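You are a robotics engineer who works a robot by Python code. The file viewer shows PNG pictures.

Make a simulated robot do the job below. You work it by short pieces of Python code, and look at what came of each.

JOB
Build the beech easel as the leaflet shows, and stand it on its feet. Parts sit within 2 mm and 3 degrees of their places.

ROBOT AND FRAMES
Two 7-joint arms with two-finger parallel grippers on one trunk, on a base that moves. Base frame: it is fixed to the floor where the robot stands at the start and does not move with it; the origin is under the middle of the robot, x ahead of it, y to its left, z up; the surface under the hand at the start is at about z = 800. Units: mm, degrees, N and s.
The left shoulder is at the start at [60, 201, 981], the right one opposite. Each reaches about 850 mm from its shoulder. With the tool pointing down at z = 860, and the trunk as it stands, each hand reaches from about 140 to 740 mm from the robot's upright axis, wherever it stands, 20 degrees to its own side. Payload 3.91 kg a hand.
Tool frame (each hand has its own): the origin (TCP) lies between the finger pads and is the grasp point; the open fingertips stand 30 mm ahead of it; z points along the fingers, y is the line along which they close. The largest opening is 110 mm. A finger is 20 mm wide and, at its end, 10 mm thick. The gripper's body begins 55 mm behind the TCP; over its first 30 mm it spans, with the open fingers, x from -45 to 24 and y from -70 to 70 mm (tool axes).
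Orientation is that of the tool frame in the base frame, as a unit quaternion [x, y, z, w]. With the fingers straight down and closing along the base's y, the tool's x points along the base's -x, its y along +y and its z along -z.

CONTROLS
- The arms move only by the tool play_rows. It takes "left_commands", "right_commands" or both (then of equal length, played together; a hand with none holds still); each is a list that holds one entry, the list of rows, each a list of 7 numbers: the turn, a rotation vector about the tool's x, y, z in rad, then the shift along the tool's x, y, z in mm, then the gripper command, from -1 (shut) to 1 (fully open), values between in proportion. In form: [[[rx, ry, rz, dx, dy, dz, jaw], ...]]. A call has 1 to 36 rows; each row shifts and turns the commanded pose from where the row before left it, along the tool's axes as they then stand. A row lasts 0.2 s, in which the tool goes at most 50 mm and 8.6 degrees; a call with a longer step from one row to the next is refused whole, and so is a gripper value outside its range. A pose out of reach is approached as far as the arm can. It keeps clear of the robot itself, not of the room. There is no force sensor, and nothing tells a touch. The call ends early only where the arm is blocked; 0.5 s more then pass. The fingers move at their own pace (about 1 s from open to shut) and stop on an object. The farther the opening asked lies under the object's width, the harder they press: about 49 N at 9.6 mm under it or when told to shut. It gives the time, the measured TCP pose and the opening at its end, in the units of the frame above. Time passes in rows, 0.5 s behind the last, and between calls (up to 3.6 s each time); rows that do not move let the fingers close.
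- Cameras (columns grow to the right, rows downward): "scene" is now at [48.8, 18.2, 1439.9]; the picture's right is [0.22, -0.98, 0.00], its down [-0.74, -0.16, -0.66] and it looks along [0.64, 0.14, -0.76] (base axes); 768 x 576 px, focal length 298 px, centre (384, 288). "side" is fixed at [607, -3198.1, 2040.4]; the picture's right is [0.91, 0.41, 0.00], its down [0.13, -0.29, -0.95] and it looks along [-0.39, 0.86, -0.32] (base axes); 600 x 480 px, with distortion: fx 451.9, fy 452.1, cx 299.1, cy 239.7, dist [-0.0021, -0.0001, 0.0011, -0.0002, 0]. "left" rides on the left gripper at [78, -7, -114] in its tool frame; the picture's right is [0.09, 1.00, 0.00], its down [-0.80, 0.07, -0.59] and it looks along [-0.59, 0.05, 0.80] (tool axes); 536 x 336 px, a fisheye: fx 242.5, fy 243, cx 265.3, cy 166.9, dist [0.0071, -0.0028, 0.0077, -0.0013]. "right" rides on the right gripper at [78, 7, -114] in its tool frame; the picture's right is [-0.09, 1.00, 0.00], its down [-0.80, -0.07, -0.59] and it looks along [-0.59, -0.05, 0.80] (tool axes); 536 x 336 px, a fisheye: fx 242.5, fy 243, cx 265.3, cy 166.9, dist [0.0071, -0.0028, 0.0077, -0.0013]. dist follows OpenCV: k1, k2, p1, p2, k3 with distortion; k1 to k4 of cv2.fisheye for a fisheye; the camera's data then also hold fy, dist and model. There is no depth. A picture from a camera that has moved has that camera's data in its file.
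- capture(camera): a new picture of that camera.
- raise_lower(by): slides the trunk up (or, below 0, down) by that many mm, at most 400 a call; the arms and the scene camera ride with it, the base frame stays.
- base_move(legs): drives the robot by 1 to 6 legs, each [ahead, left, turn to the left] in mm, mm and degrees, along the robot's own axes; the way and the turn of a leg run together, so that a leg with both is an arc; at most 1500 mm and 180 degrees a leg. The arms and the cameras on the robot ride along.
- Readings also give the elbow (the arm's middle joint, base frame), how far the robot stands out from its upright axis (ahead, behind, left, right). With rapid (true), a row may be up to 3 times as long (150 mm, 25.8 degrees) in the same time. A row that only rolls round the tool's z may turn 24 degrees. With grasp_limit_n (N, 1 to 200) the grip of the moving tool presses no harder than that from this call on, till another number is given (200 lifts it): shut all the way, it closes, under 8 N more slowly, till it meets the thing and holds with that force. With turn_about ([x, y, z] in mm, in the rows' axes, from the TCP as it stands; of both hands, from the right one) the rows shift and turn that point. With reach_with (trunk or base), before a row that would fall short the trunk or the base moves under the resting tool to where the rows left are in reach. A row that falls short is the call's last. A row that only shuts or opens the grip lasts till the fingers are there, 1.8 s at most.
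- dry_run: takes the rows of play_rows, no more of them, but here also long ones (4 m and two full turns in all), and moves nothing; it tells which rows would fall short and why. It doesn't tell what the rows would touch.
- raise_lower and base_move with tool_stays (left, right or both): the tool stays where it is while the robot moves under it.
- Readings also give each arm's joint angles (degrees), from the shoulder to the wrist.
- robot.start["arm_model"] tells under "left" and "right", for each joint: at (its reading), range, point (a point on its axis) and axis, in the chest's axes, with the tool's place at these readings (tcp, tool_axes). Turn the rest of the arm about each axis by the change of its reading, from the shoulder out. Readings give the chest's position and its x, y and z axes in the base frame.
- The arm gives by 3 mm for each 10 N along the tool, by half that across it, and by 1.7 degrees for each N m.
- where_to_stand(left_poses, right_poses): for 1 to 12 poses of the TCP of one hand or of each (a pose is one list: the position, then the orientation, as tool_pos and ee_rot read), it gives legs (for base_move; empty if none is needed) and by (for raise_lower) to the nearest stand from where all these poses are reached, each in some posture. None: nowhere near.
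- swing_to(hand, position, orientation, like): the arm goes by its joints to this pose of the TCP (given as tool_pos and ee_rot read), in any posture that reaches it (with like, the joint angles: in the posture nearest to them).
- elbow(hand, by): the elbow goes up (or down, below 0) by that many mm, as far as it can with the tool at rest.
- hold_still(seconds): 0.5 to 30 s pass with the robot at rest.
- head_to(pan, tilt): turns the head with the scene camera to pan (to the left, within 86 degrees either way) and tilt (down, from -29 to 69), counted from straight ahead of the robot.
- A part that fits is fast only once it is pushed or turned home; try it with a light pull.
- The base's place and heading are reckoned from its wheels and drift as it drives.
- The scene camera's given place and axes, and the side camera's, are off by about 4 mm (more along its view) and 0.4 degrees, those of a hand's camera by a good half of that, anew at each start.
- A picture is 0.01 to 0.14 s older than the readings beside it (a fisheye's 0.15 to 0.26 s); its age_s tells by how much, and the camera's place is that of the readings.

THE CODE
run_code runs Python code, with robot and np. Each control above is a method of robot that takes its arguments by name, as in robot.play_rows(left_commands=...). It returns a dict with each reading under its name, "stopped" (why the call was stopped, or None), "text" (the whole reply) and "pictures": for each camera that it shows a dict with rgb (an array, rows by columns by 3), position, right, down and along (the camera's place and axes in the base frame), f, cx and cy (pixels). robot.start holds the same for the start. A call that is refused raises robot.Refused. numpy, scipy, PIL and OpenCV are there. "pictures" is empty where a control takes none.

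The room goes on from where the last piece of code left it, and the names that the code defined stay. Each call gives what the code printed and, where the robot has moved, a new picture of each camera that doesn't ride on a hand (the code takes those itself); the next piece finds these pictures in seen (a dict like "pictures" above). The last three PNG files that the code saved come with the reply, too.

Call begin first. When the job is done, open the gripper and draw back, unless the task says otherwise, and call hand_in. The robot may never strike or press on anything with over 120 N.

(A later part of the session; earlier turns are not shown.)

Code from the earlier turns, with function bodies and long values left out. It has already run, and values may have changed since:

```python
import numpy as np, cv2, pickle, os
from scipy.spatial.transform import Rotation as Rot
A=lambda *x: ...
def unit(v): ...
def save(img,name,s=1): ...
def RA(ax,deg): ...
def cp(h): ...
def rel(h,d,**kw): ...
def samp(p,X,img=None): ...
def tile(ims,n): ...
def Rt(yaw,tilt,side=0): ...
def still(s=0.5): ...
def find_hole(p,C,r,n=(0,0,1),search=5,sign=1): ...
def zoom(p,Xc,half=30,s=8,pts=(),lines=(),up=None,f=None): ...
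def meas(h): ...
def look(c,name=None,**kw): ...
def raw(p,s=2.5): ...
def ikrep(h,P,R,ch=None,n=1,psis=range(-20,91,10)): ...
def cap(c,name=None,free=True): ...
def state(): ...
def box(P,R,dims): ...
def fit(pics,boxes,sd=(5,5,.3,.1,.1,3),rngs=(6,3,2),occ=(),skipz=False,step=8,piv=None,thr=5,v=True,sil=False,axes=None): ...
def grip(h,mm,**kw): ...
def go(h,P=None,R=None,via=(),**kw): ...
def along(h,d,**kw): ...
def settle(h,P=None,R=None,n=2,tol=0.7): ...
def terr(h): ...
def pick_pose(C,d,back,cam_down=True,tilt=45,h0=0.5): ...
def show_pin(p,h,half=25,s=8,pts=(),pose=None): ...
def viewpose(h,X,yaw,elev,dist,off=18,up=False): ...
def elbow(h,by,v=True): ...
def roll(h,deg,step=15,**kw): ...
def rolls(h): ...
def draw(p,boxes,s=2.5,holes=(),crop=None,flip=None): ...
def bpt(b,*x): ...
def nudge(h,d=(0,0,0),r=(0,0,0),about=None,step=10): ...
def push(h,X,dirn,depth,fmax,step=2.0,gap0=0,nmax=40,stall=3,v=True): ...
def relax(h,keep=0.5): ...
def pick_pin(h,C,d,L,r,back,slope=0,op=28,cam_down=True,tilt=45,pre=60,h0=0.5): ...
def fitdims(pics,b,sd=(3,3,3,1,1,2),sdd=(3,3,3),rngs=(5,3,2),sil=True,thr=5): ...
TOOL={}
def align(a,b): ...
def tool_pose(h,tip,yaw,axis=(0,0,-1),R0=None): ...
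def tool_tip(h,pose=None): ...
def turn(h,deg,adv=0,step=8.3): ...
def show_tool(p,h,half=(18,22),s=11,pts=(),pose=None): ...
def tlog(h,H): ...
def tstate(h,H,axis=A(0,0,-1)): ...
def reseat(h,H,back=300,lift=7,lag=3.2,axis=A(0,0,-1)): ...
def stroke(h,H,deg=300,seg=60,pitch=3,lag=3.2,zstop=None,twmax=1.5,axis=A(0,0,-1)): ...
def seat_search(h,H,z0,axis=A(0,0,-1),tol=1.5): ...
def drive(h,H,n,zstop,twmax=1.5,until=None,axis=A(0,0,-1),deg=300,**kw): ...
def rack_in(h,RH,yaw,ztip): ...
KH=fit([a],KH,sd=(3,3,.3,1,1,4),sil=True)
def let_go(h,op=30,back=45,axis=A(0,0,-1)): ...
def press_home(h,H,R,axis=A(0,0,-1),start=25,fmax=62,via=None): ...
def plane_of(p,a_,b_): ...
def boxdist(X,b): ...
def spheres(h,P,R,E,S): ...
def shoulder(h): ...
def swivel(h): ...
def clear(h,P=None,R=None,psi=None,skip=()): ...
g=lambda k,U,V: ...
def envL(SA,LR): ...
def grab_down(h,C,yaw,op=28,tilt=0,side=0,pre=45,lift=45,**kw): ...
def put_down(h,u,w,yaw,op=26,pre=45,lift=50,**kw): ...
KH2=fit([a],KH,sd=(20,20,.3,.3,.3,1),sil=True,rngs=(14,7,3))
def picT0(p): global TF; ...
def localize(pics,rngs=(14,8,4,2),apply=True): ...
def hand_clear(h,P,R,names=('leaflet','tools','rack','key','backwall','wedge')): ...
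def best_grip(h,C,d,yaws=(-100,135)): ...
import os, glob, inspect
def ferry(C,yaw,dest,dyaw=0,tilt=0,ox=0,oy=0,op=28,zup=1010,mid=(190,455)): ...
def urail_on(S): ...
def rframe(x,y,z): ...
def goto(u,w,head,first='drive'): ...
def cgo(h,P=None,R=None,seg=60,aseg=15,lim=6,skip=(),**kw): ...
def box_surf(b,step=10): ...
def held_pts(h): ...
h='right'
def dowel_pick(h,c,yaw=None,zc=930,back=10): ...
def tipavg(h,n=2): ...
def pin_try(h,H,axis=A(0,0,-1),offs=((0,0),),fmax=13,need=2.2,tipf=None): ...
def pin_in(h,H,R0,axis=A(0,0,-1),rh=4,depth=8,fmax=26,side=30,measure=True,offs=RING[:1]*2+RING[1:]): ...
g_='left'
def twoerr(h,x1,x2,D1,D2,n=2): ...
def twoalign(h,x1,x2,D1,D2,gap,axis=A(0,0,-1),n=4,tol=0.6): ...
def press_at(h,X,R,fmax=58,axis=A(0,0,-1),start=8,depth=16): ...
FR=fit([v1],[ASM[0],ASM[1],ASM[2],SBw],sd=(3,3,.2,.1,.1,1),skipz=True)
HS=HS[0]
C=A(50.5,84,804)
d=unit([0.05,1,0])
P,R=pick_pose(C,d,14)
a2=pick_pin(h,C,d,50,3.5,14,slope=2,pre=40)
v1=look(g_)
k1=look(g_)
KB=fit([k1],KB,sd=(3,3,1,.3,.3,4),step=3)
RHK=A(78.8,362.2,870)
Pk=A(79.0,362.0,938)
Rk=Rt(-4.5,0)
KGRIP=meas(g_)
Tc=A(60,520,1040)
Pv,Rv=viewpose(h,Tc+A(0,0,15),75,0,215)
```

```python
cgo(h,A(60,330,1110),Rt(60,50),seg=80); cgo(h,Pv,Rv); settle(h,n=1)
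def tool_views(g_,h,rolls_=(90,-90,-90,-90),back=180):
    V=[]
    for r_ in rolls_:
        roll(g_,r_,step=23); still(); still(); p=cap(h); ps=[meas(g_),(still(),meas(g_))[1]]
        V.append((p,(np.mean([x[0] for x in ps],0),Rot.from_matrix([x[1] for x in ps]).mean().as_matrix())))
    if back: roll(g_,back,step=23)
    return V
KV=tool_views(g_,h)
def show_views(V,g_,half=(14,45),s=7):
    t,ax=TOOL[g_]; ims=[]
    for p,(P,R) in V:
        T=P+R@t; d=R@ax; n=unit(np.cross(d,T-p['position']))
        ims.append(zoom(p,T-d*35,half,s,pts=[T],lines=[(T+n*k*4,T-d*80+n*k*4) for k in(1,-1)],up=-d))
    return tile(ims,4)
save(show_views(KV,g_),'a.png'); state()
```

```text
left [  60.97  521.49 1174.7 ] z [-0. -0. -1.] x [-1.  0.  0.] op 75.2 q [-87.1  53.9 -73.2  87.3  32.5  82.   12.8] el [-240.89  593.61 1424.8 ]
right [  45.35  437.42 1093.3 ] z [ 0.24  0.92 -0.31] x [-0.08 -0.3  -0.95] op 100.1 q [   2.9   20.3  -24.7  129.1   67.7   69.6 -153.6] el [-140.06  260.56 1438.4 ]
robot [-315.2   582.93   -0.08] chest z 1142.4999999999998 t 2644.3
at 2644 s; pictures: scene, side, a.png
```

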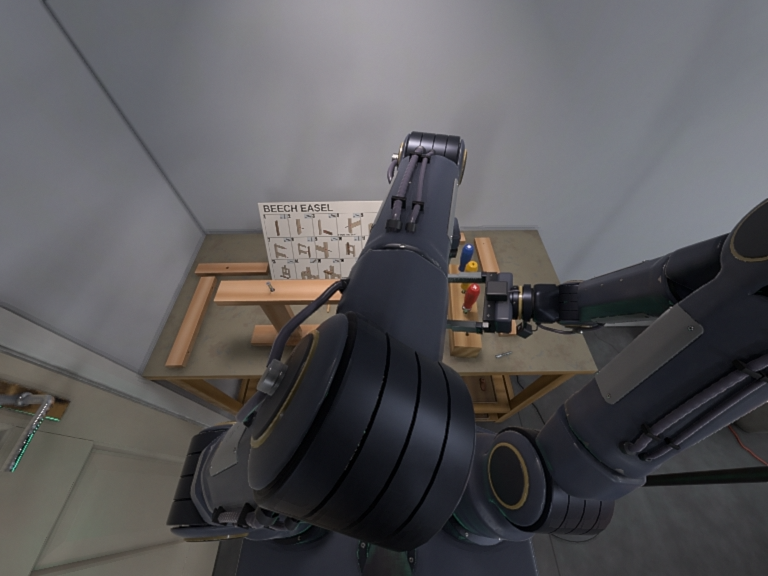

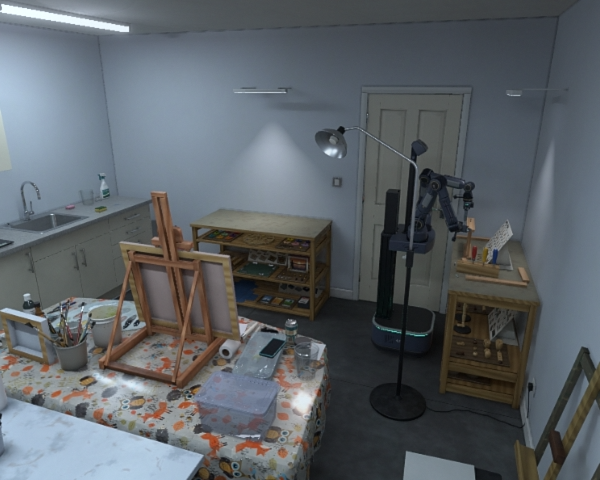

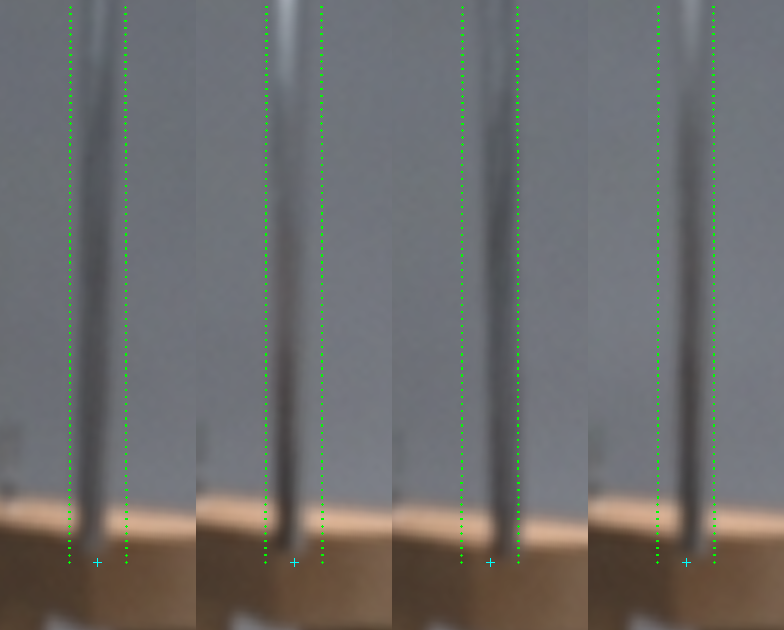

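```python
def tool_solve(V,g_,ups=(12,22,32,42,52,62),r=2.2):
    t,ax=TOOL[g_]; M=[];y=[]
    for p,(P,R) in V:
        T=P+R@t; d=R@ax; n=unit(np.cross(d,T-p['position'])); nt=R.T@n; s=np.arange(-8,8.01,.1); row=[]
        for up in ups:
            X=T-d*up+n*s[:,None,None]+d*np.linspace(-4,4,9)[None,:,None]; pr=samp(p,X).mean(1)
            bg=np.interp(s,[s[5],s[-6]],[pr[:10].mean(),pr[-10:].mean()]); dv=np.abs(pr-bg); w=np.clip(dv/dv.max(),0.25,0.5)-.25
            c=(w*s).sum()/w.sum(); row.append(c); M.append([nt[0],nt[1],-up*nt[0],-up*nt[1],1,up]); y.append(c)
        print(np.round(row,1))
    x=np.linalg.lstsq(A(M),A(y),rcond=None)[0]; print('resid',np.std(A(y)-A(M)@x),x)
    TOOL[g_]=[t+A(x[0],x[1],0),unit(ax+A(x[2],x[3],0))]; print(TOOL[g_])
tool_solve(KV,g_); TOOL[g_][0][2]=132.3
save(show_views(KV,g_),'a.png')
open('h25.py','w').write(''.join(inspect.getsource(f) for f in(tool_views,show_views,tool_solve,twoerr,twoalign,press_at)))
cgo(h,A(40,330,1110),Rt(50,50),seg=80)
cgo(g_,A(60,560,1260),seg=80); cgo(g_,A(109,834,1260),Rt(0,0),seg=80); elbow(g_,100); state()
Rh=Rt(0,60); Ph=A(110,649.5,925)-Rh[:,2]*22; print(ikrep(h,Ph,Rh),hand_clear(h,Ph,Rh,names=('stileB','stileA')))
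```

```text
[-1.2 -0.9 -0.6 -0.5 -0.4 -0.2]
[-1.1 -1.3 -1.1 -0.9 -0.9 -1.1]
[1.9 1.8 1.5 1.3 1.4 1.3]
[0.5 0.5 0.7 0.8 0.7 0.9]
resid 0.34118884103336145 [ 1.21 -1.41  0.   -0.02 -0.03  0.  ]
[array([  1.21,  -1.41, 133.5 ]), array([ 0.  , -0.02,  1.  ])]
left cmd [ 109.  834. 1260.] err [-0.73  3.44 -1.  ] [ 0.11 -0.23 -0.04] open 75.2
left elbow [-189.43  745.29 1474.  ]
left [ 109.07  837.38 1260.  ] z [ 0.  0. -1.] x [-1.  0. -0.] op 75.2 q [-66.1  28.5 -86.3  82.5   9.5  88.6 -17.6] el [-189.43  745.29 1474.  ]
right [  38.37  330.74 1110.2 ] z [ 0.49  0.58 -0.64] x [-0.42 -0.49 -0.77] op 100.1 q [   0.8   -4.4  -29.9  130.6   44.9   45.6 -116.7] el [-283.1   261.33 1461.8 ]
robot [-315.2   582.93   -0.08] chest z 1142.6999999999998 t 2653.9
r m34 psi-20 [-80  76 -27 118  66 -39   1] el[-197  651 1330] 27.781232865483787
at 2654 s; pictures: scene, side, a.png
```

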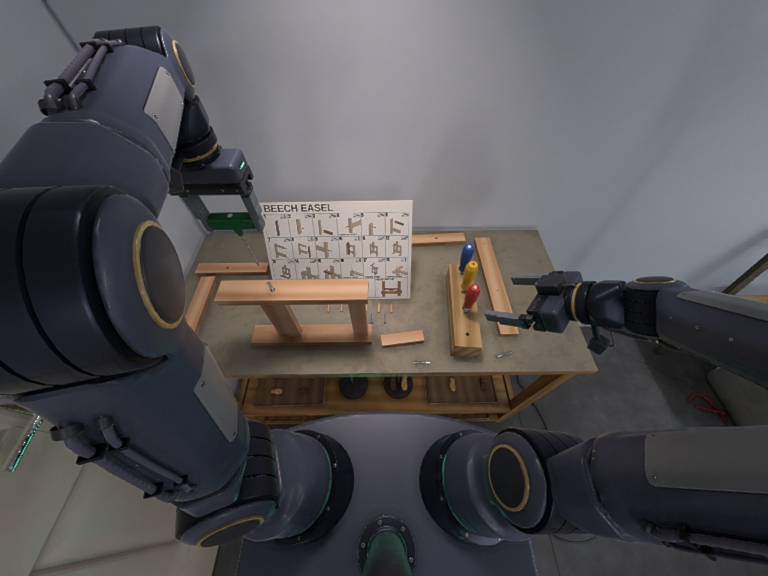

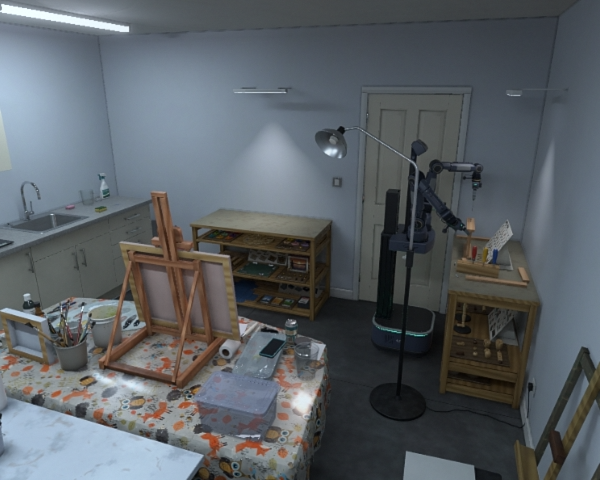

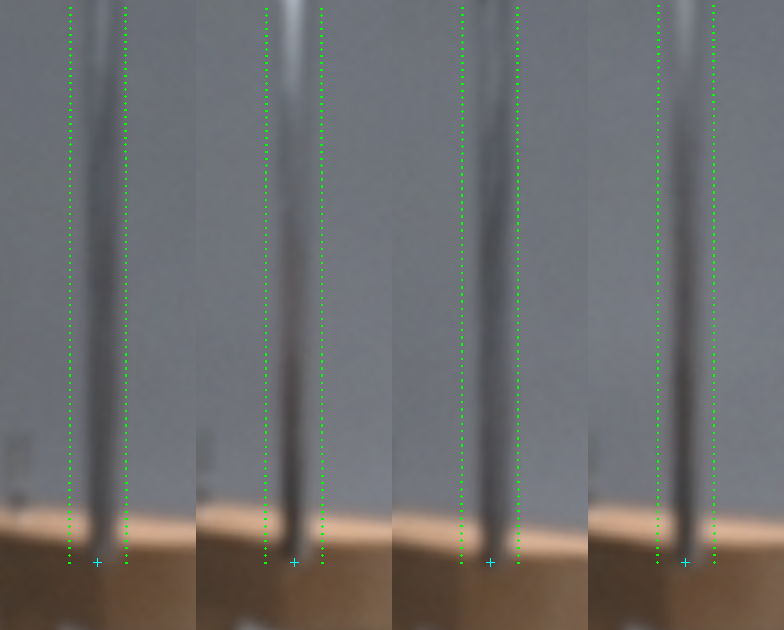

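```python
Hd=HS+A(0,0,26)
Pv,Rv=viewpose(h,Hd,55,22,250); print(Pv,ikrep(h,Pv,Rv),hand_clear(h,Pv,Rv,names=('stileB',)))
cgo(h,A(20,560,1160),Rt(50,50),seg=80); cgo(h,Pv,Rv); elbow(h,60); settle(h,n=1)
roll(g_,-125,step=23); P,R=tool_pose(g_,Hd+A(0,0,14),125); go(g_,P,R,step=15); settle(g_,n=1)
a=look(h); b=look(g_)
save(tile([show_tool(a,g_,(20,25),10,pts=[Hd,HS]),show_tool(b,g_,(20,25),10,pts=[Hd,HS])],2),'a.png'); state()
```

```text
[  60.42  752.34 1145.08] r m39 psi-10 [-82  37 -41 113 -96 -15  96] el[-229  475 1465] 81.78722177331662
right cmd [  33.33  406.67 1126.67] err [-2.77  1.97 -1.47] [-0.04  0.07 -0.23] open 100.1
right elbow [-185.81  433.15 1469.7 ]
left cmd [ 109.35  835.71 1212.36] err [-0.55 -4.63 -1.66] [ 0.23 -0.19 -0.36] open 75.2
left [ 109.12  835.37 1214.2 ] z [-0.02 -0.01 -1.  ] x [ 0.58 -0.82 -0.  ] op 75.2 q [ -60.2   52.3 -106.4   89.    35.6   91.9   84.2] el [-124.68  631.04 1415.3 ]
right [  61.66  751.88 1145.8 ] z [ 0.44  0.63 -0.64] x [-0.37 -0.53 -0.77] op 100.1 q [-67.6  31.7 -20.8 113.1  57.3   4.2 -63.3] el [-187.06  432.55 1469.6 ]
robot [-315.2   582.93   -0.08] chest z 1141.7999999999997 t 2671.1
at 2671 s; pictures: scene, side, a.png
```

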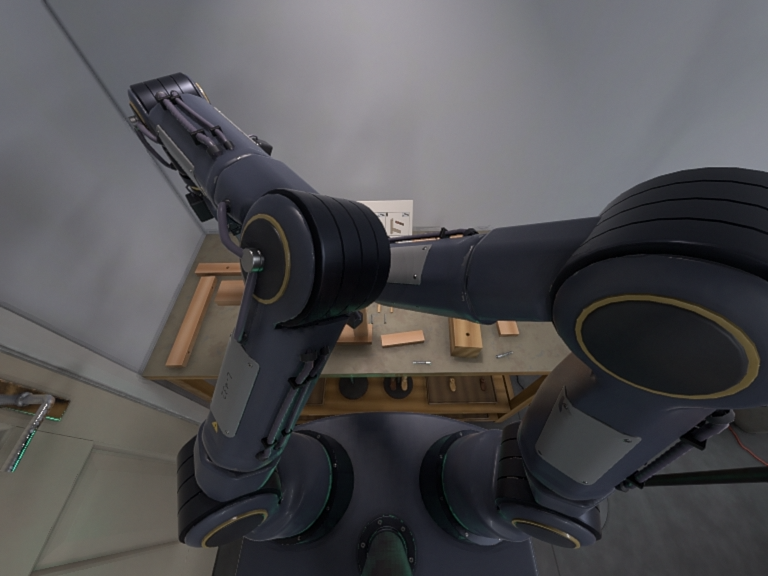

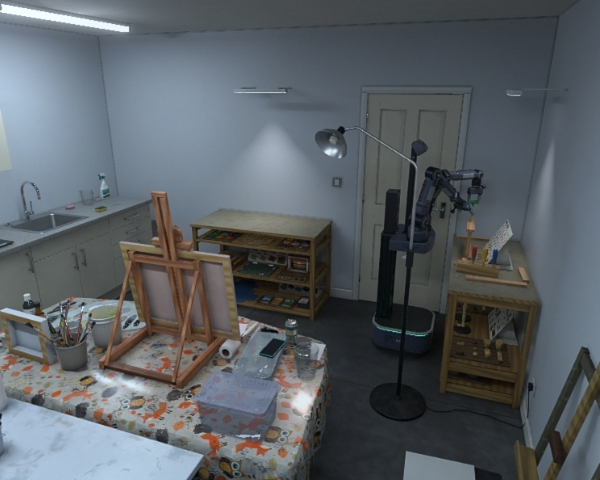

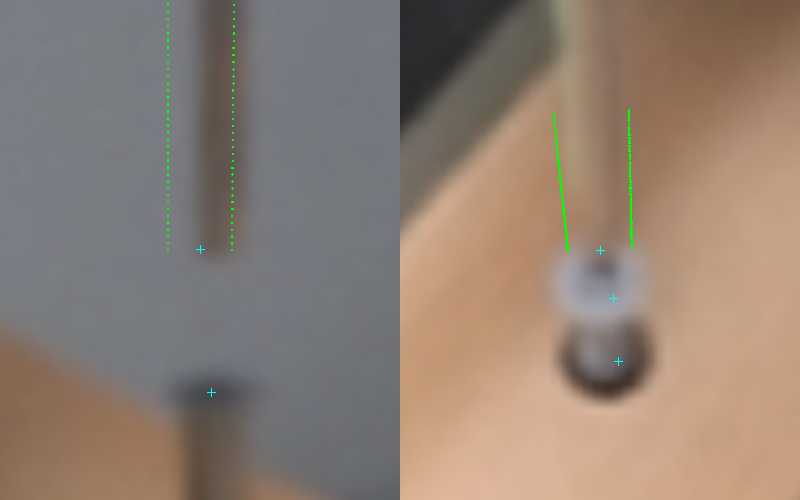

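```python
T=np.mean([(still(),tool_tip(g_))[1] for i in range(3)],0); print(T-Hd)
HK=A((T[0]+HS[0])/2,(T[1]+HS[1])/2,1040)
cgo(h,cp(h)+A(-25,-35,0)); elbow(g_,60)
turn(g_,-65); still(); state()
def key_down(g_,HK,zhead,axis=A(0,0,-1),lag=3.2):
    for i in range(3):
        t=np.mean([(still(),tool_tip(g_))[1] for i in range(2)],0)-HK; lat=t-axis*(t@axis); gap=-t@axis-zhead
        if np.linalg.norm(lat)<.6 and gap<4: break
        nudge(g_,-lat*.7+axis*(gap-2.5),step=4)
    print('lat',lat,'gap %.1f'%gap); nudge(g_,axis*(2.5+lag),step=2); print(tstate(g_,HK,axis))
key_down(g_,HK,26)
stroke(g_,HK,300); a=look(h); save(show_tool(a,g_,(20,25),10,pts=[HS]),'a.png'); state()
```

```text
[-1.33  0.11 15.63]
left elbow [-187.33  761.28 1471.2 ]
left [ 107.54  835.69 1214.6 ] z [-0.01 -0.01 -1.  ] x [ 0.98  0.18 -0.01] op 75.2 q [-64.3  40.3 -96.2  89.9  23.5  84.6 160.1] el [-162.19  681.78 1453.2 ]
right [  35.98  718.2  1144.2 ] z [ 0.44  0.63 -0.64] x [-0.37 -0.53 -0.76] op 100.1 q [-65.1  24.8 -17.3 121.1  56.3   0.9 -64.7] el [-196.04  391.6  1475.3 ]
robot [-315.2   582.93   -0.08] chest z 1141.9999999999998 t 2677.7
lat [ 1.   -0.27  0.  ] gap 1.8
(23.565248422144123, 0.9157733006788931, -0.16941198268505306)
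   23.0/0.1 22.4/-0.0 22.4/0.1 20.9/0.1 20.9/0.5 lag 3.0
left [ 110.46  833.16 1192.5 ] z [ 0.01 -0.   -1.  ] x [ 0.33  0.94 -0.  ] op 75.2 q [ -31.2   11.7  -29.9   93.2  -14.4   77.1 -104.2] el [-198.6   857.29 1466.1 ]
right [  35.18  718.36 1145.8 ] z [ 0.44  0.63 -0.64] x [-0.37 -0.53 -0.76] op 100.1 q [-65.   24.8 -17.3 121.   56.3   1.  -64.7] el [-196.04  391.6  1475.3 ]
robot [-315.2   582.93   -0.08] chest z 1142.9999999999998 t 2698.9
at 2699 s; pictures: scene, side, a.png
```

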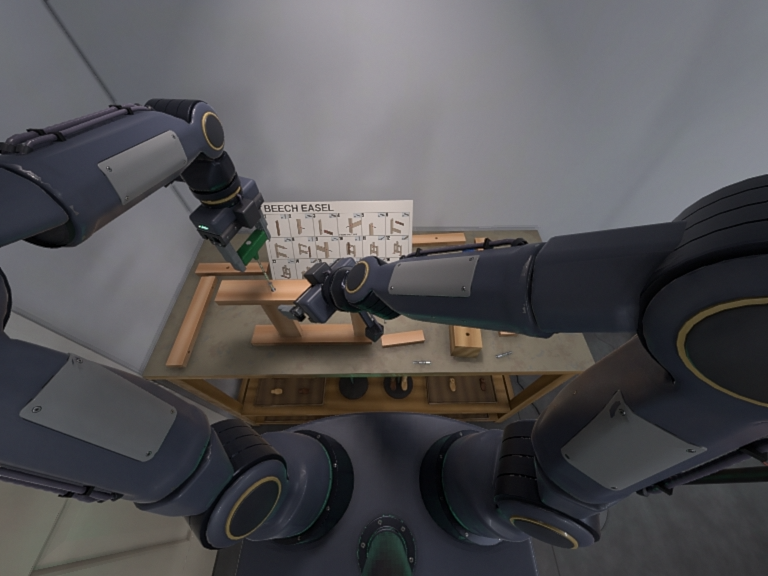

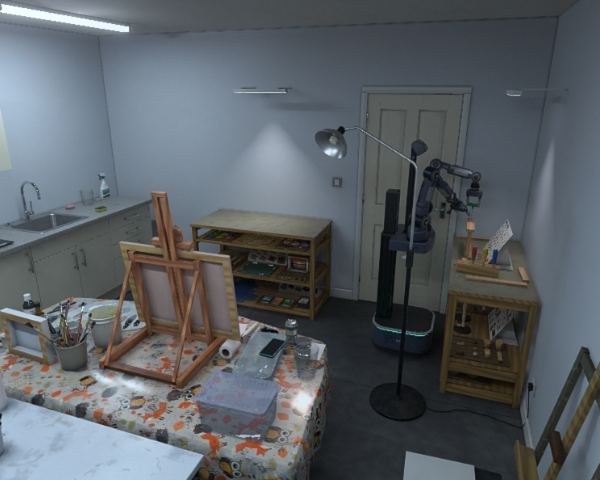

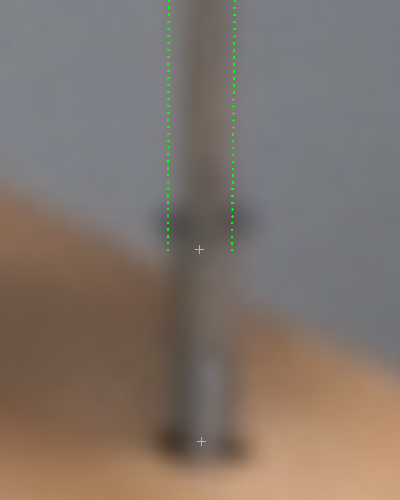

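```python
grip(h,70); Rh=Rt(0,60); Ph=A(110,649.5,925)-Rh[:,2]*22
cgo(h,A(0,620,1090),Rt(25,50)); cgo(h,Ph-Rh[:,2]*75,Rh); elbow(h,80); settle(h,n=1); a=look(h)
FR=fit([a],FR,sd=(3,3,.2,.1,.1,1),skipz=True); save(draw(a,FR,2),'a.png')
Ph=FR[2][0]*A(1,1,0)+A(0,0,925)-Rh[:,2]*20
cgo(h,Ph,Rh,step=15,skip=('urail',)); settle(h,n=1); grip(h,0); state()
```

```text
right opening 70.1 err [0.84 2.09 0.94]
Traceback (most recent call last):
  File "code161", line 2, in <module>
    cgo(h,A(0,620,1090),Rt(25,50)); cgo(h,Ph-Rh[:,2]*75,Rh); elbow(h,80); settle(h,n=1); a=look(h)
                                    ~~~^^^^^^^^^^^^^^^^^^^^
  File "code137", line 8, in cgo
    if not ok: raise RuntimeError('not in reach: '+t)
               ^^^^^^^^^^^^^^^^^^^^^^^^^^^^^^^^^^^^^^
RuntimeError: not in reach: right hand would fall short: row 2 (row 2: the arm would meet the robot's body; short by 28.0 mm and 6.0 degrees; the last pose is in reach with the trunk moved by -50.0 mm; with reach_with the robot looks for a place from which the rows are in reach)
at 2703 s; pictures: scene, side
```

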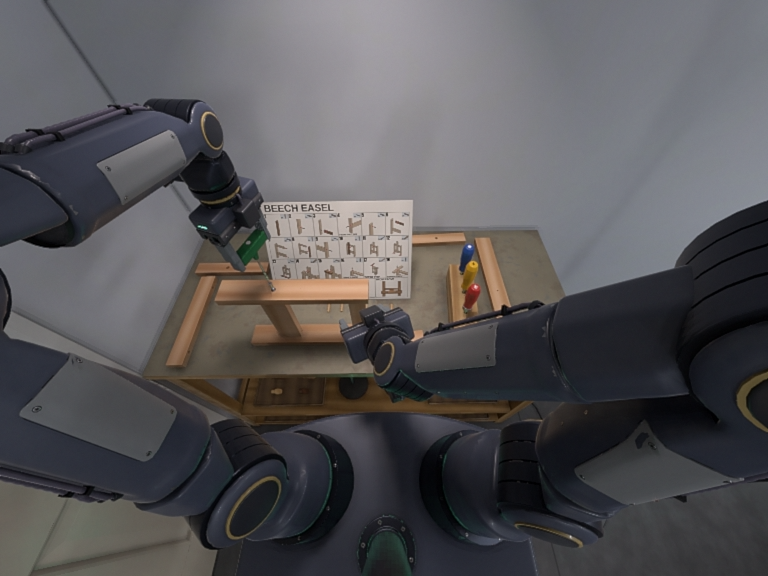

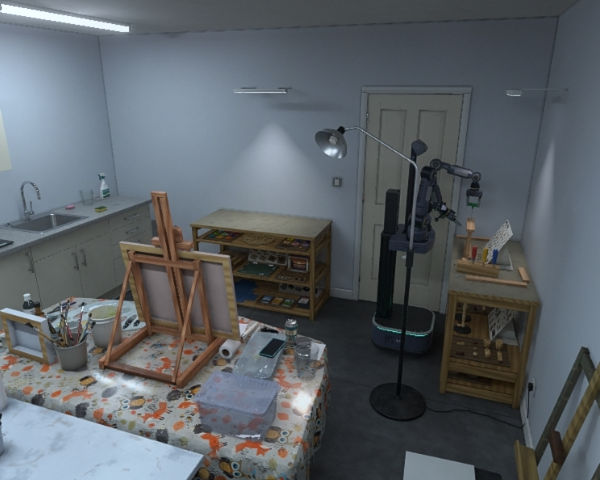

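```python
grip(h,85); Rh=Rt(90.4,45); Ph=bpt(FR[3],140,0,0)-Rh[:,2]*20
print(Ph,ikrep(h,Ph,Rh))
cgo(h,A(60,540,1130),Rt(60,45)); cgo(h,Ph-Rh[:,2]*70,Rh); settle(h,n=1); a=look(h)
FR=fit([a],FR,sd=(3,3,.2,.1,.1,1),skipz=True); save(draw(a,FR,2),'a.png')
Ph=bpt(FR[3],140,0,0)-Rh[:,2]*20
cgo(h,Ph,Rh,step=15,skip=('urail','stileB')); settle(h,n=1); grip(h,0); state()
```

```text
right opening 85.2 err [ 1.48 -0.9  -0.3 ]
[ 110.42  635.34 1043.9 ] r m45 psi-20 [ -56   53  -52  107 -100  -64   51] el[-106  517 1411]
fit d [ 0.62 -3.68 -0.39 -0.32 -0.13 -0.1 ] n 159 med px 0.14 sd [0.16 0.66 0.16 0.07 0.05 0.04] -> P [109.55 785.97 808.97] yaw -89.73
right opening 55.6 err [0.63 1.39 0.02]
left [ 110.48  833.46 1192.5 ] z [ 0.01 -0.01 -1.  ] x [ 0.33  0.94 -0.01] op 75.2 q [ -31.    11.5  -29.9   93.3  -14.3   77.1 -104.7] el [-196.75  860.56 1467.1 ]
right [ 110.92  634.27 1044.3 ] z [-0.    0.7  -0.71] x [ 0.   -0.71 -0.7 ] op 55.6 q [ -19.2   38.4   -0.9  107.4   45.2   34.8 -109.8] el [ -57.56  348.65 1414.9 ]
robot [-315.2   582.93   -0.08] chest z 1143.3999999999999 t 2716.6
at 2717 s; pictures: scene, side, a.png
```

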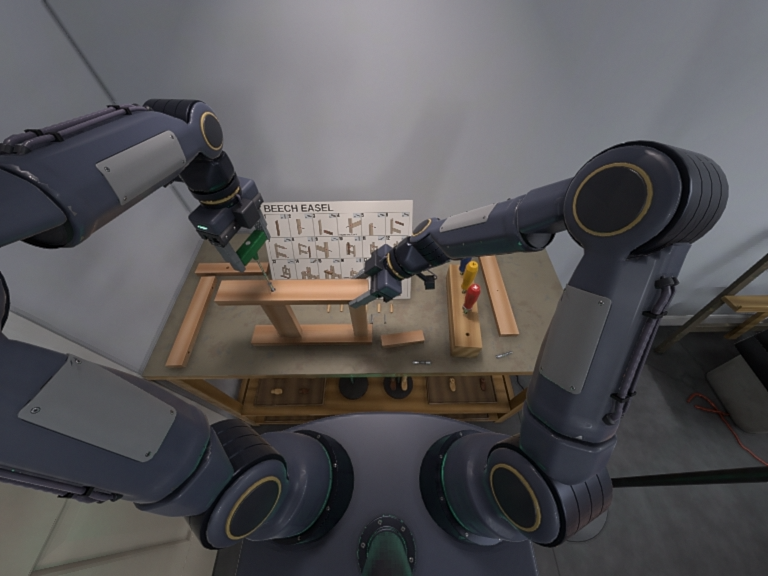

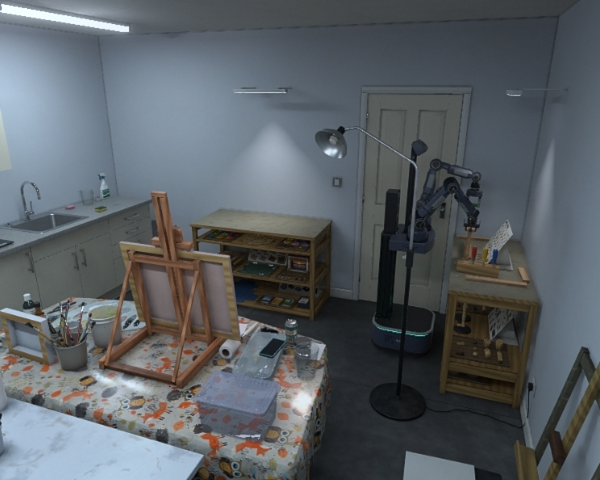

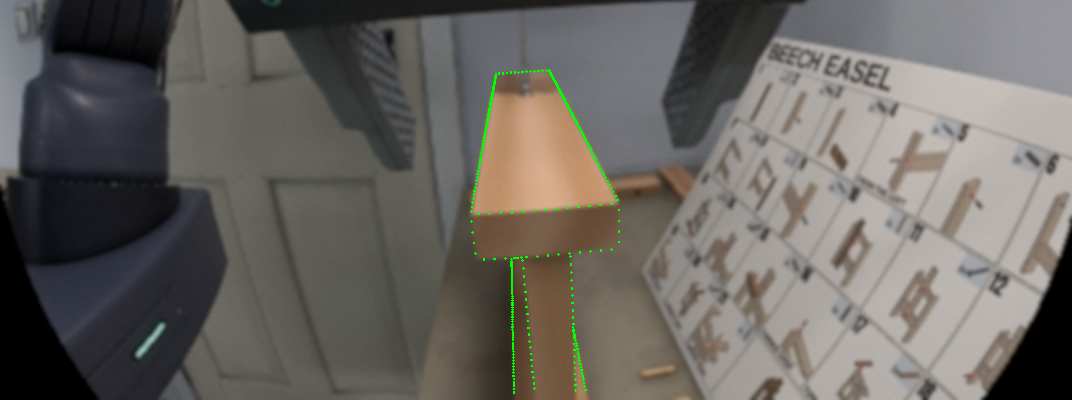

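```python
print(reseat(g_,HK,back=240)); stroke(g_,HK,300,twmax=1.8); state()
r=drive(g_,HK,7,zstop=-2,twmax=1.9,until=3,deg=300); print(r); state()
```

```text
(20.61975231233464, 21.141311178189426, 3.7271514607139125, array([ 0.88, -0.73,  0.  ]))
   20.0/0.3 20.4/0.4 19.1/0.4 19.0/0.7 18.9/0.6 lag 3.7
left [ 108.52  835.31 1190.8 ] z [-0.   -0.02 -1.  ] x [ 0.98  0.19 -0.01] op 75.2 q [ -24.6   11.3  -23.    93.1  -15.    77.7 -163.6] el [-197.3   866.62 1464.  ]
right [ 110.89  635.18 1044.1 ] z [-0.01  0.7  -0.71] x [ 0.01 -0.71 -0.7 ] op 55.6 q [ -19.2   38.5   -0.9  107.4   45.2   34.8 -109.7] el [ -57.12  349.22 1413.3 ]
robot [-315.3   582.93   -0.08] chest z 1142.0999999999997 t 2740.6
reseat 18.9 -> 18.2 lag 2.5 [-0.3 -0.9  0. ] 
   18.7/0.5 18.9/0.5 17.2/0.8 17.6/0.8 16.6/0.9 lag 3.1
reseat 16.6 -> 16.7 lag 3.3 [-0.7 -0.1  0. ] 
   16.6/0.7 15.2/0.8 15.2/0.7 14.8/0.5 14.1/0.9 lag 3.2
reseat 14.1 -> 13.8 lag 2.8 [-0.1 -0.   0. ] 
   13.4/0.5 12.9/0.5 12.5/0.7 11.9/0.6 11.6/0.5 lag 3.3
reseat 11.6 -> 11.3 lag 2.9 [-1.6 -0.9  0. ] 
   11.1/0.8 10.9/0.8 9.4/1.1 9.5/0.7 9.0/0.8 lag 3.3
reseat 9.0 -> 9.7 lag 3.9 [-0.2 -0.2  0. ] 
   8.5/1.2 7.9/1.2 7.3/1.2 7.0/0.8 6.4/1.0 lag 3.1
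reseat 6.4 -> 6.4 lag 3.2 [ 0.8 -0.9  0. ] 
   5.5/1.2 5.6/1.2 4.3/1.0 3.9/1.2 3.7/1.3 lag 3.3
reseat 3.7 -> 4.5 lag 4.0 [-0.2 -0.6  0. ] 
   3.7/1.0 2.6/1.1 2.0/1.1 2.5/1.1 1.8/1.1 lag 3.4
None
left [ 108.88  834.79 1174.3 ] z [-0.   -0.02 -1.  ] x [ 0.98  0.2  -0.  ] op 75.2 q [ -14.5   11.3  -12.5   95.6  -17.    74.9 -161.6] el [-192.12  878.17 1457.1 ]
right [ 110.68  635.09 1044.3 ] z [-0.01  0.7  -0.71] x [ 0.   -0.71 -0.7 ] op 55.6 q [ -19.2   38.5   -0.8  107.4   45.3   34.7 -109.8] el [ -58.79  348.34 1415.8 ]
robot [-315.2   582.93   -0.08] chest z 1142.4999999999998 t 2917.0
at 2917 s; pictures: scene, side
```

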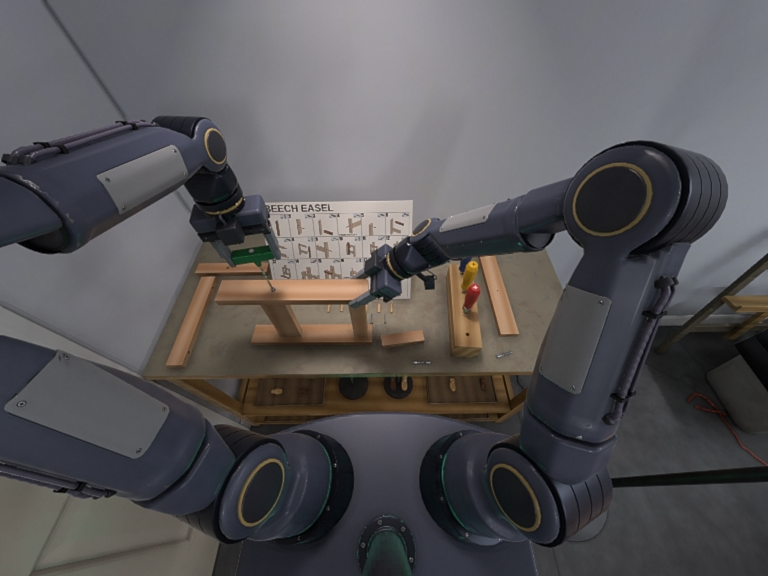

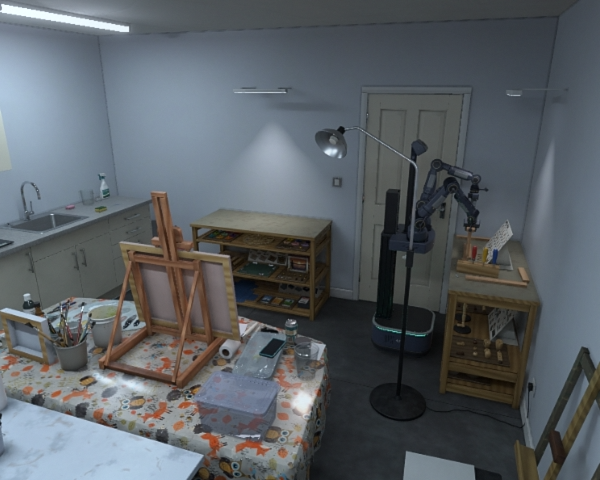

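```python
r=drive(g_,HK,3,zstop=-3,twmax=2.1,deg=300); print(r, tstate(g_,HK)); state()
```

```text
reseat 1.8 -> 1.5 lag 2.9 [-0.9  0.5  0. ] 
   1.3/1.2 1.2/1.1 0.4/1.0 -0.3/1.1 -1.5/1.1 lag 2.3
reseat -1.5 -> -0.2 lag 4.5 [ 1.8 -1.   0. ] 
   -1.1/1.5 -1.8/1.5 -1.3/1.7 -1.5/1.4 -1.8/1.6 -1.6/1.4 -2.0/1.8 -1.6/1.8 -1.8/1.8 -2.1/1.6 -2.4/1.8 -3.3/1.6 -3.0/1.5 -2.5/1.5 -3.5/1.6 -2.4/1.9 -4.1/2.7 TORQUE after 300
300 (-4.1188796157669, 2.146641376437856, 2.7390781303857743)
left [ 107.3  835.1 1169. ] z [ 0.   -0.03 -1.  ] x [ 0.97  0.22 -0.  ] op 75.2 q [ -10.2   11.2   -7.9   96.3  -17.7   74.  -159.3] el [-192.54  884.61 1458.9 ]
right [ 110.66  634.79 1044.2 ] z [-0.01  0.71 -0.71] x [ 0.   -0.71 -0.71] op 55.7 q [ -19.    38.5   -0.7  107.4   45.4   34.8 -109.9] el [ -57.88  351.08 1415.9 ]
robot [-315.3   582.93   -0.08] chest z 1142.6999999999998 t 2978.0
at 2978 s; pictures: scene, side
```

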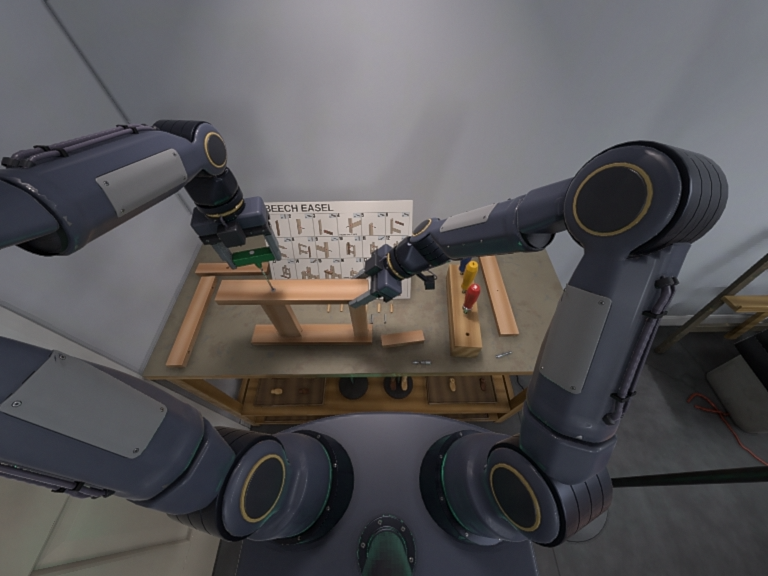

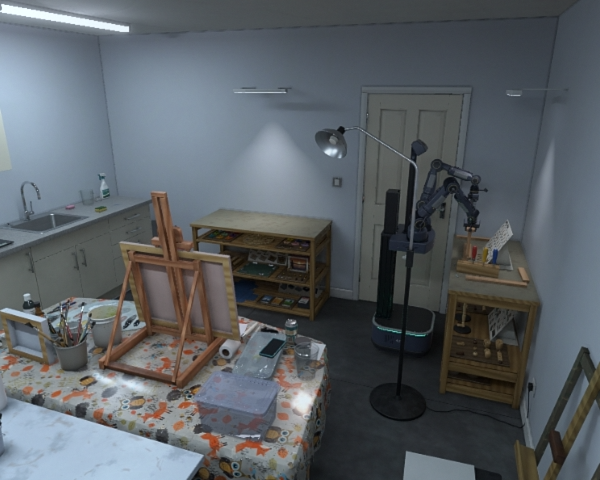

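```python
turn(g_,4); still(); print(tstate(g_,HK))
def key_out(g_,HK,axis=A(0,0,-1),lift=30):
    z0,l0,tw=tstate(g_,HK,axis); turn(g_,-max(tw,0)-0.3); nudge(g_,-axis*(l0+8),step=4); nudge(g_,-axis*lift); print('free',tstate(g_,HK,axis))
key_out(g_,HK); turn(g_,-165); settle(g_,n=1); b=look(g_); a=look(h)
save(tile([zoom(a,HS,(25,20),10,up=(0,0,1)),zoom(b,HS,(25,20),10)],2),'a.png')
```

```text
(-2.9380258974506432, 3.3246593437852425, 2.7967718062904154)
free (31.675931471732156, -3.372512569471837, -0.33974491493580583)
at 2990 s; pictures: scene, side, a.png
```

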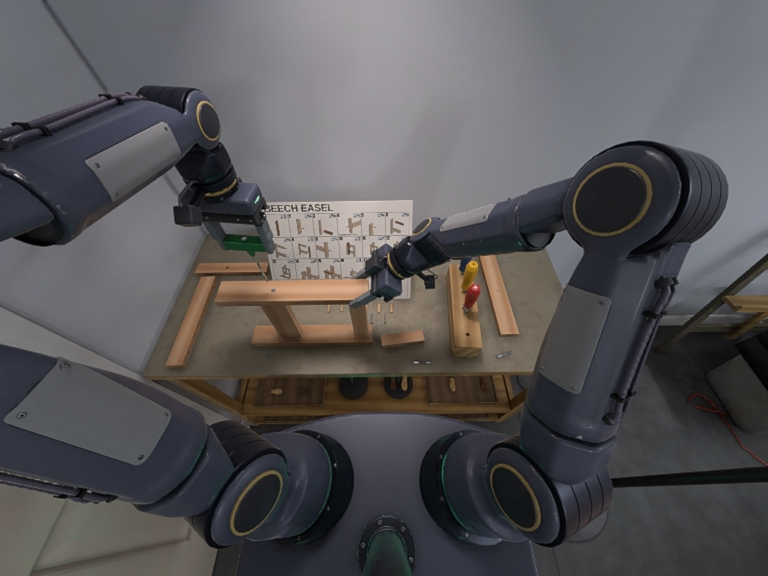

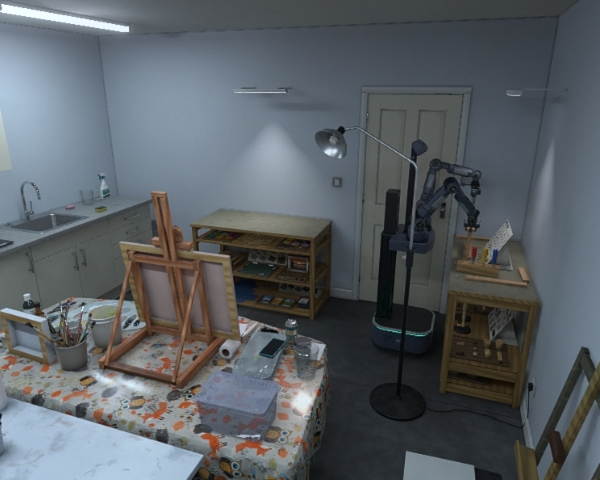

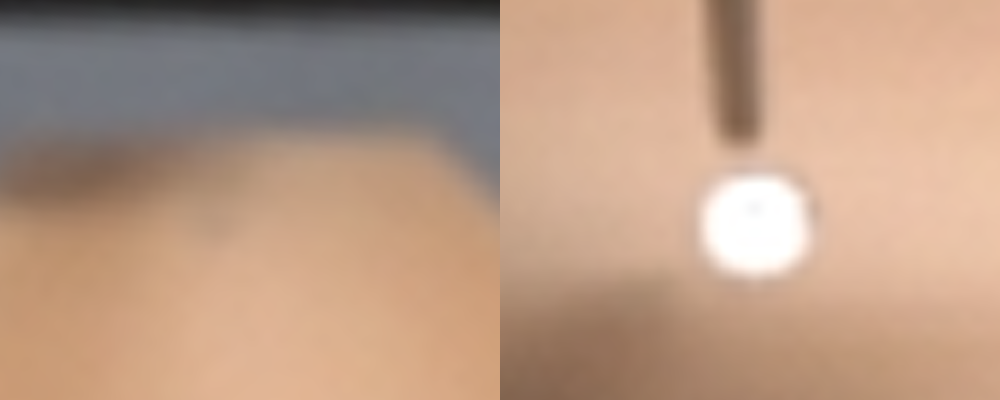

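```python
open('h25.py','a').write(''.join(inspect.getsource(f) for f in(key_down,key_out)))
grip(h,85); along(h,-60,free=False); cgo(h,A(100,420,1130),Rt(60,25)); cgo(h,A(130,110,1100),Rt(20,15),seg=90); elbow(h,60)
cgo(g_,A(100,800,1230)); cgo(g_,A(70,520,1210),Rt(-4.5,0),seg=80); elbow(g_,60)
P,R=tool_pose(g_,RHK+A(-25,0,30),-4.5); cgo(g_,P+A(0,0,90),R); cgo(g_,P,R); settle(g_,n=1); b=look(g_)
C,rr,qq=find_hole(b,RHK,5,search=5); print(C,rr,qq); save(show_tool(b,g_,(25,30),8,pts=[C]),'a.png')
```

```text
right opening 84.9 err [ 0.32  1.32 -0.58]
right cmd [ 107.5  342.5 1122.5] err [ 3.33 -0.33  1.5 ] [0.08 0.31 0.13] open 84.9
right elbow [-137.36  268.58 1438.  ]
left elbow [-144.79  744.16 1459.8 ]
[ 79.39 362.6  870.  ] 5.4869311297727785 0.65313184
at 3015 s; pictures: scene, side, a.png
```

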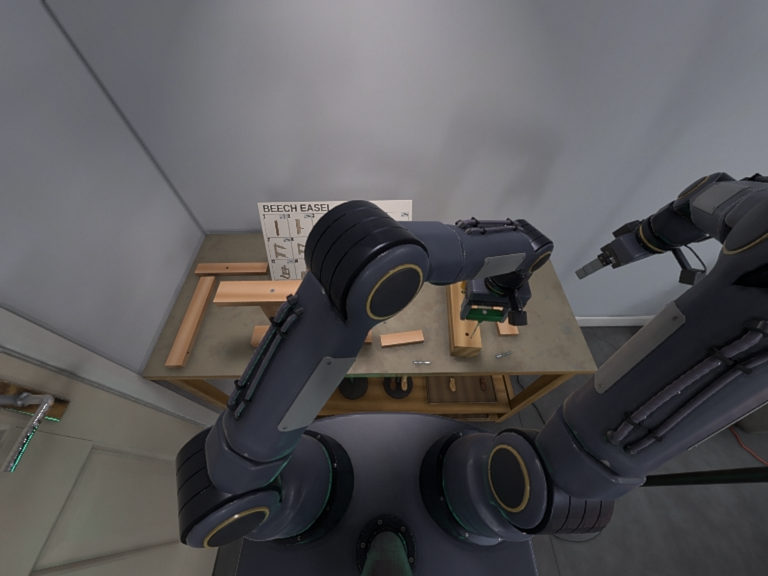

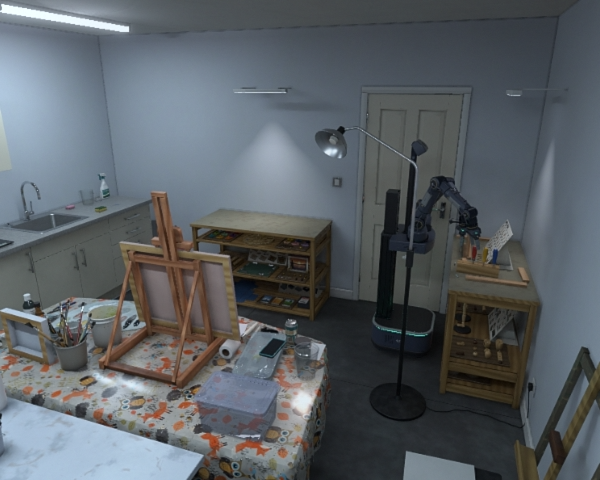

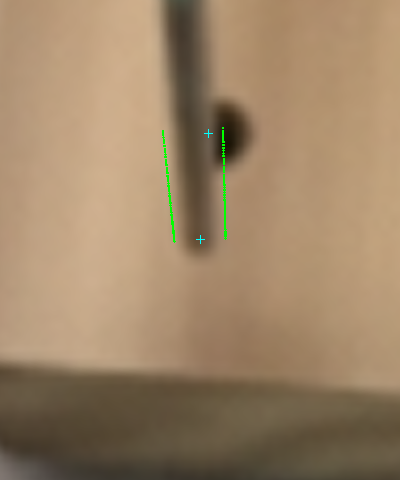

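```python
RHK=A(79.2,361.8,870); rack_in(g_,RHK,-4.5,805.5); print(meas(g_)[0],KGRIP[0]); grip(g_,102); rel(g_,(0,0,90),free=False,step=20); settle(g_,n=1); k1=look(g_)
KB=fit([k1],KB,sd=(3,3,1,.3,.3,4),step=3); save(draw(k1,[KB],2),'a.png')
cgo(g_,A(70,500,1130),seg=80); state()
```

```text
left cmd [ 80.03 361.07 992.31] err [-1.3  -0.15  6.19] [ 0.3   0.7  -0.35] open 75.2
lag [-0.85 -0.57  6.22]
Traceback (most recent call last):
  File "code167", line 1, in <module>
    RHK=A(79.2,361.8,870); rack_in(g_,RHK,-4.5,805.5); print(meas(g_)[0],KGRIP[0]); grip(g_,102); rel(g_,(0,0,90),free=False,step=20); settle(g_,n=1); k1=look(g_)
                           ~~~~~~~^^^^^^^^^^^^^^^^^^^
  File "code85", line 6, in rack_in
    if e[2]>3.5: raise RuntimeError('not in the hole')
                 ^^^^^^^^^^^^^^^^^^^^^^^^^^^^^^^^^^^^^
RuntimeError: not in the hole
at 3019 s; pictures: scene, side
```

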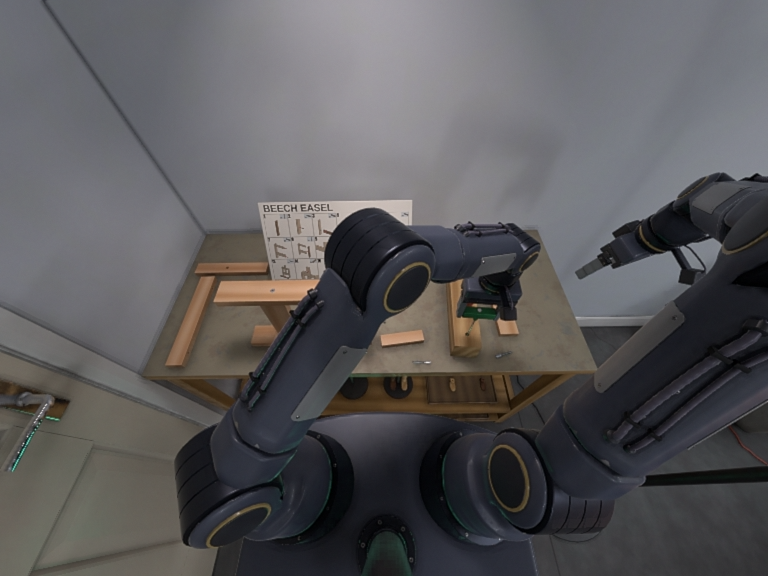

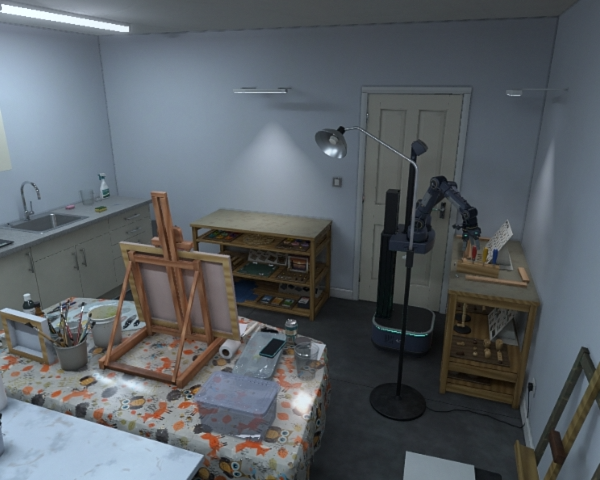

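```python
b0=look(g_,free=False); print(tool_tip(g_))
nudge(g_,(0,0,16),step=5); nudge(g_,(0,14,0)); settle(g_,n=1); b=look(g_)
C,rr,qq=find_hole(b,RHK,4.5,search=5); print(C,rr,qq)
save(tile([show_tool(b0,g_,(25,30),8,pts=[RHK]),show_tool(b,g_,(25,30),8,pts=[C])],2),'a.png')
```

```text
[ 76.62 361.92 866.2 ]
[ 79.69 361.74 870.  ] 4.932143353191797 0.97311765
at 3025 s; pictures: scene, side, a.png
```

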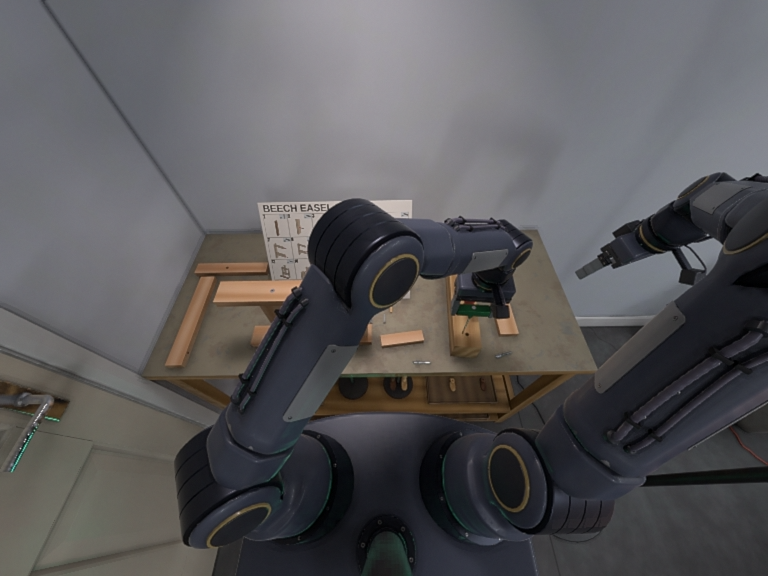

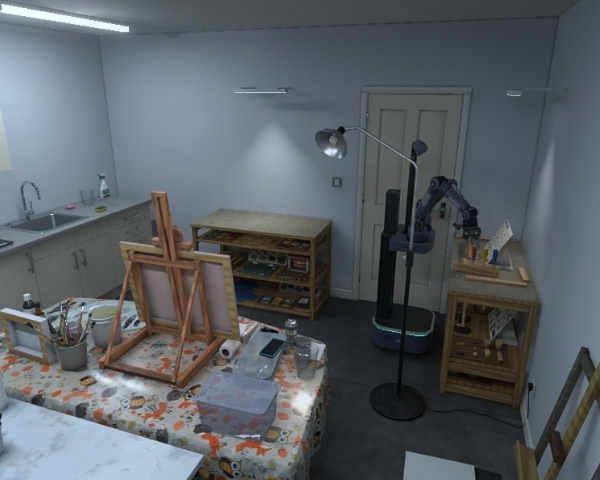

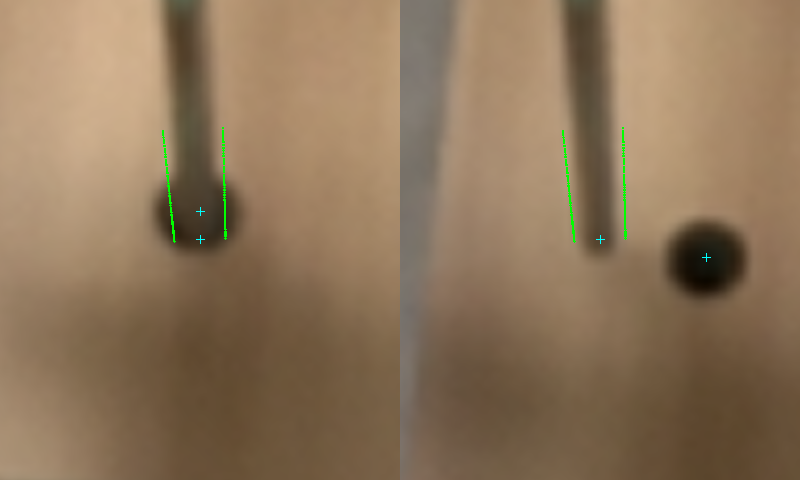

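```python
def rack_in(h,RH,yaw,ztip):
    P,R=tool_pose(h,RH+A(0,0,5),yaw); go(h,P,R,step=10); settle(h,n=1)
    for i in range(4):
        t=np.mean([(still(),tool_tip(h))[1] for i in range(2)],0)-RH
        if np.hypot(*t[:2])<0.7: break
        nudge(h,A(-t[0],-t[1],0)*.7)
    got,F=push(h,RH+t,(0,0,-1),t[2]+12,10,step=3,gap0=t[2])
    if got<t[2]+11: relax(h,-5); raise RuntimeError('not in the hole')
    relax(h,0); nudge(h,(0,0,-(tool_tip(h)[2]-ztip-6)),step=10); print('lag',terr(h)[0])
    t=tool_tip(h); push(h,t,(0,0,-1),14,4,step=1.5,gap0=t[2]-800); relax(h,0)
open('h25.py','a').write(inspect.getsource(rack_in))
RHK=A(80.6,361.7,868); rack_in(g_,RHK,-4.5,805.5); print(meas(g_)[0],KGRIP[0]); grip(g_,102); rel(g_,(0,0,90),free=False,step=20); settle(g_,n=1); k1=look(g_)
KB=fit([k1],KB,sd=(3,3,1,.3,.3,4),step=3); save(draw(k1,[KB],2),'a.png')
cgo(g_,A(70,500,1130),seg=80); state()
```

```text
push 1.0:0N -1.5:0N -1.9:7N -1.9:17N | lat [ 0.71 -0.47  0.  ] rot [-0.04 -0.11  0.03]
Traceback (most recent call last):
  File "code169", line 12, in <module>
    RHK=A(80.6,361.7,868); rack_in(g_,RHK,-4.5,805.5); print(meas(g_)[0],KGRIP[0]); grip(g_,102); rel(g_,(0,0,90),free=False,step=20); settle(g_,n=1); k1=look(g_)
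                           ~~~~~~~^^^^^^^^^^^^^^^^^^^
  File "code169", line 8, in rack_in
    if got<t[2]+11: relax(h,-5); raise RuntimeError('not in the hole')
                                 ^^^^^^^^^^^^^^^^^^^^^^^^^^^^^^^^^^^^^
RuntimeError: not in the hole
at 3035 s; pictures: scene, side
```

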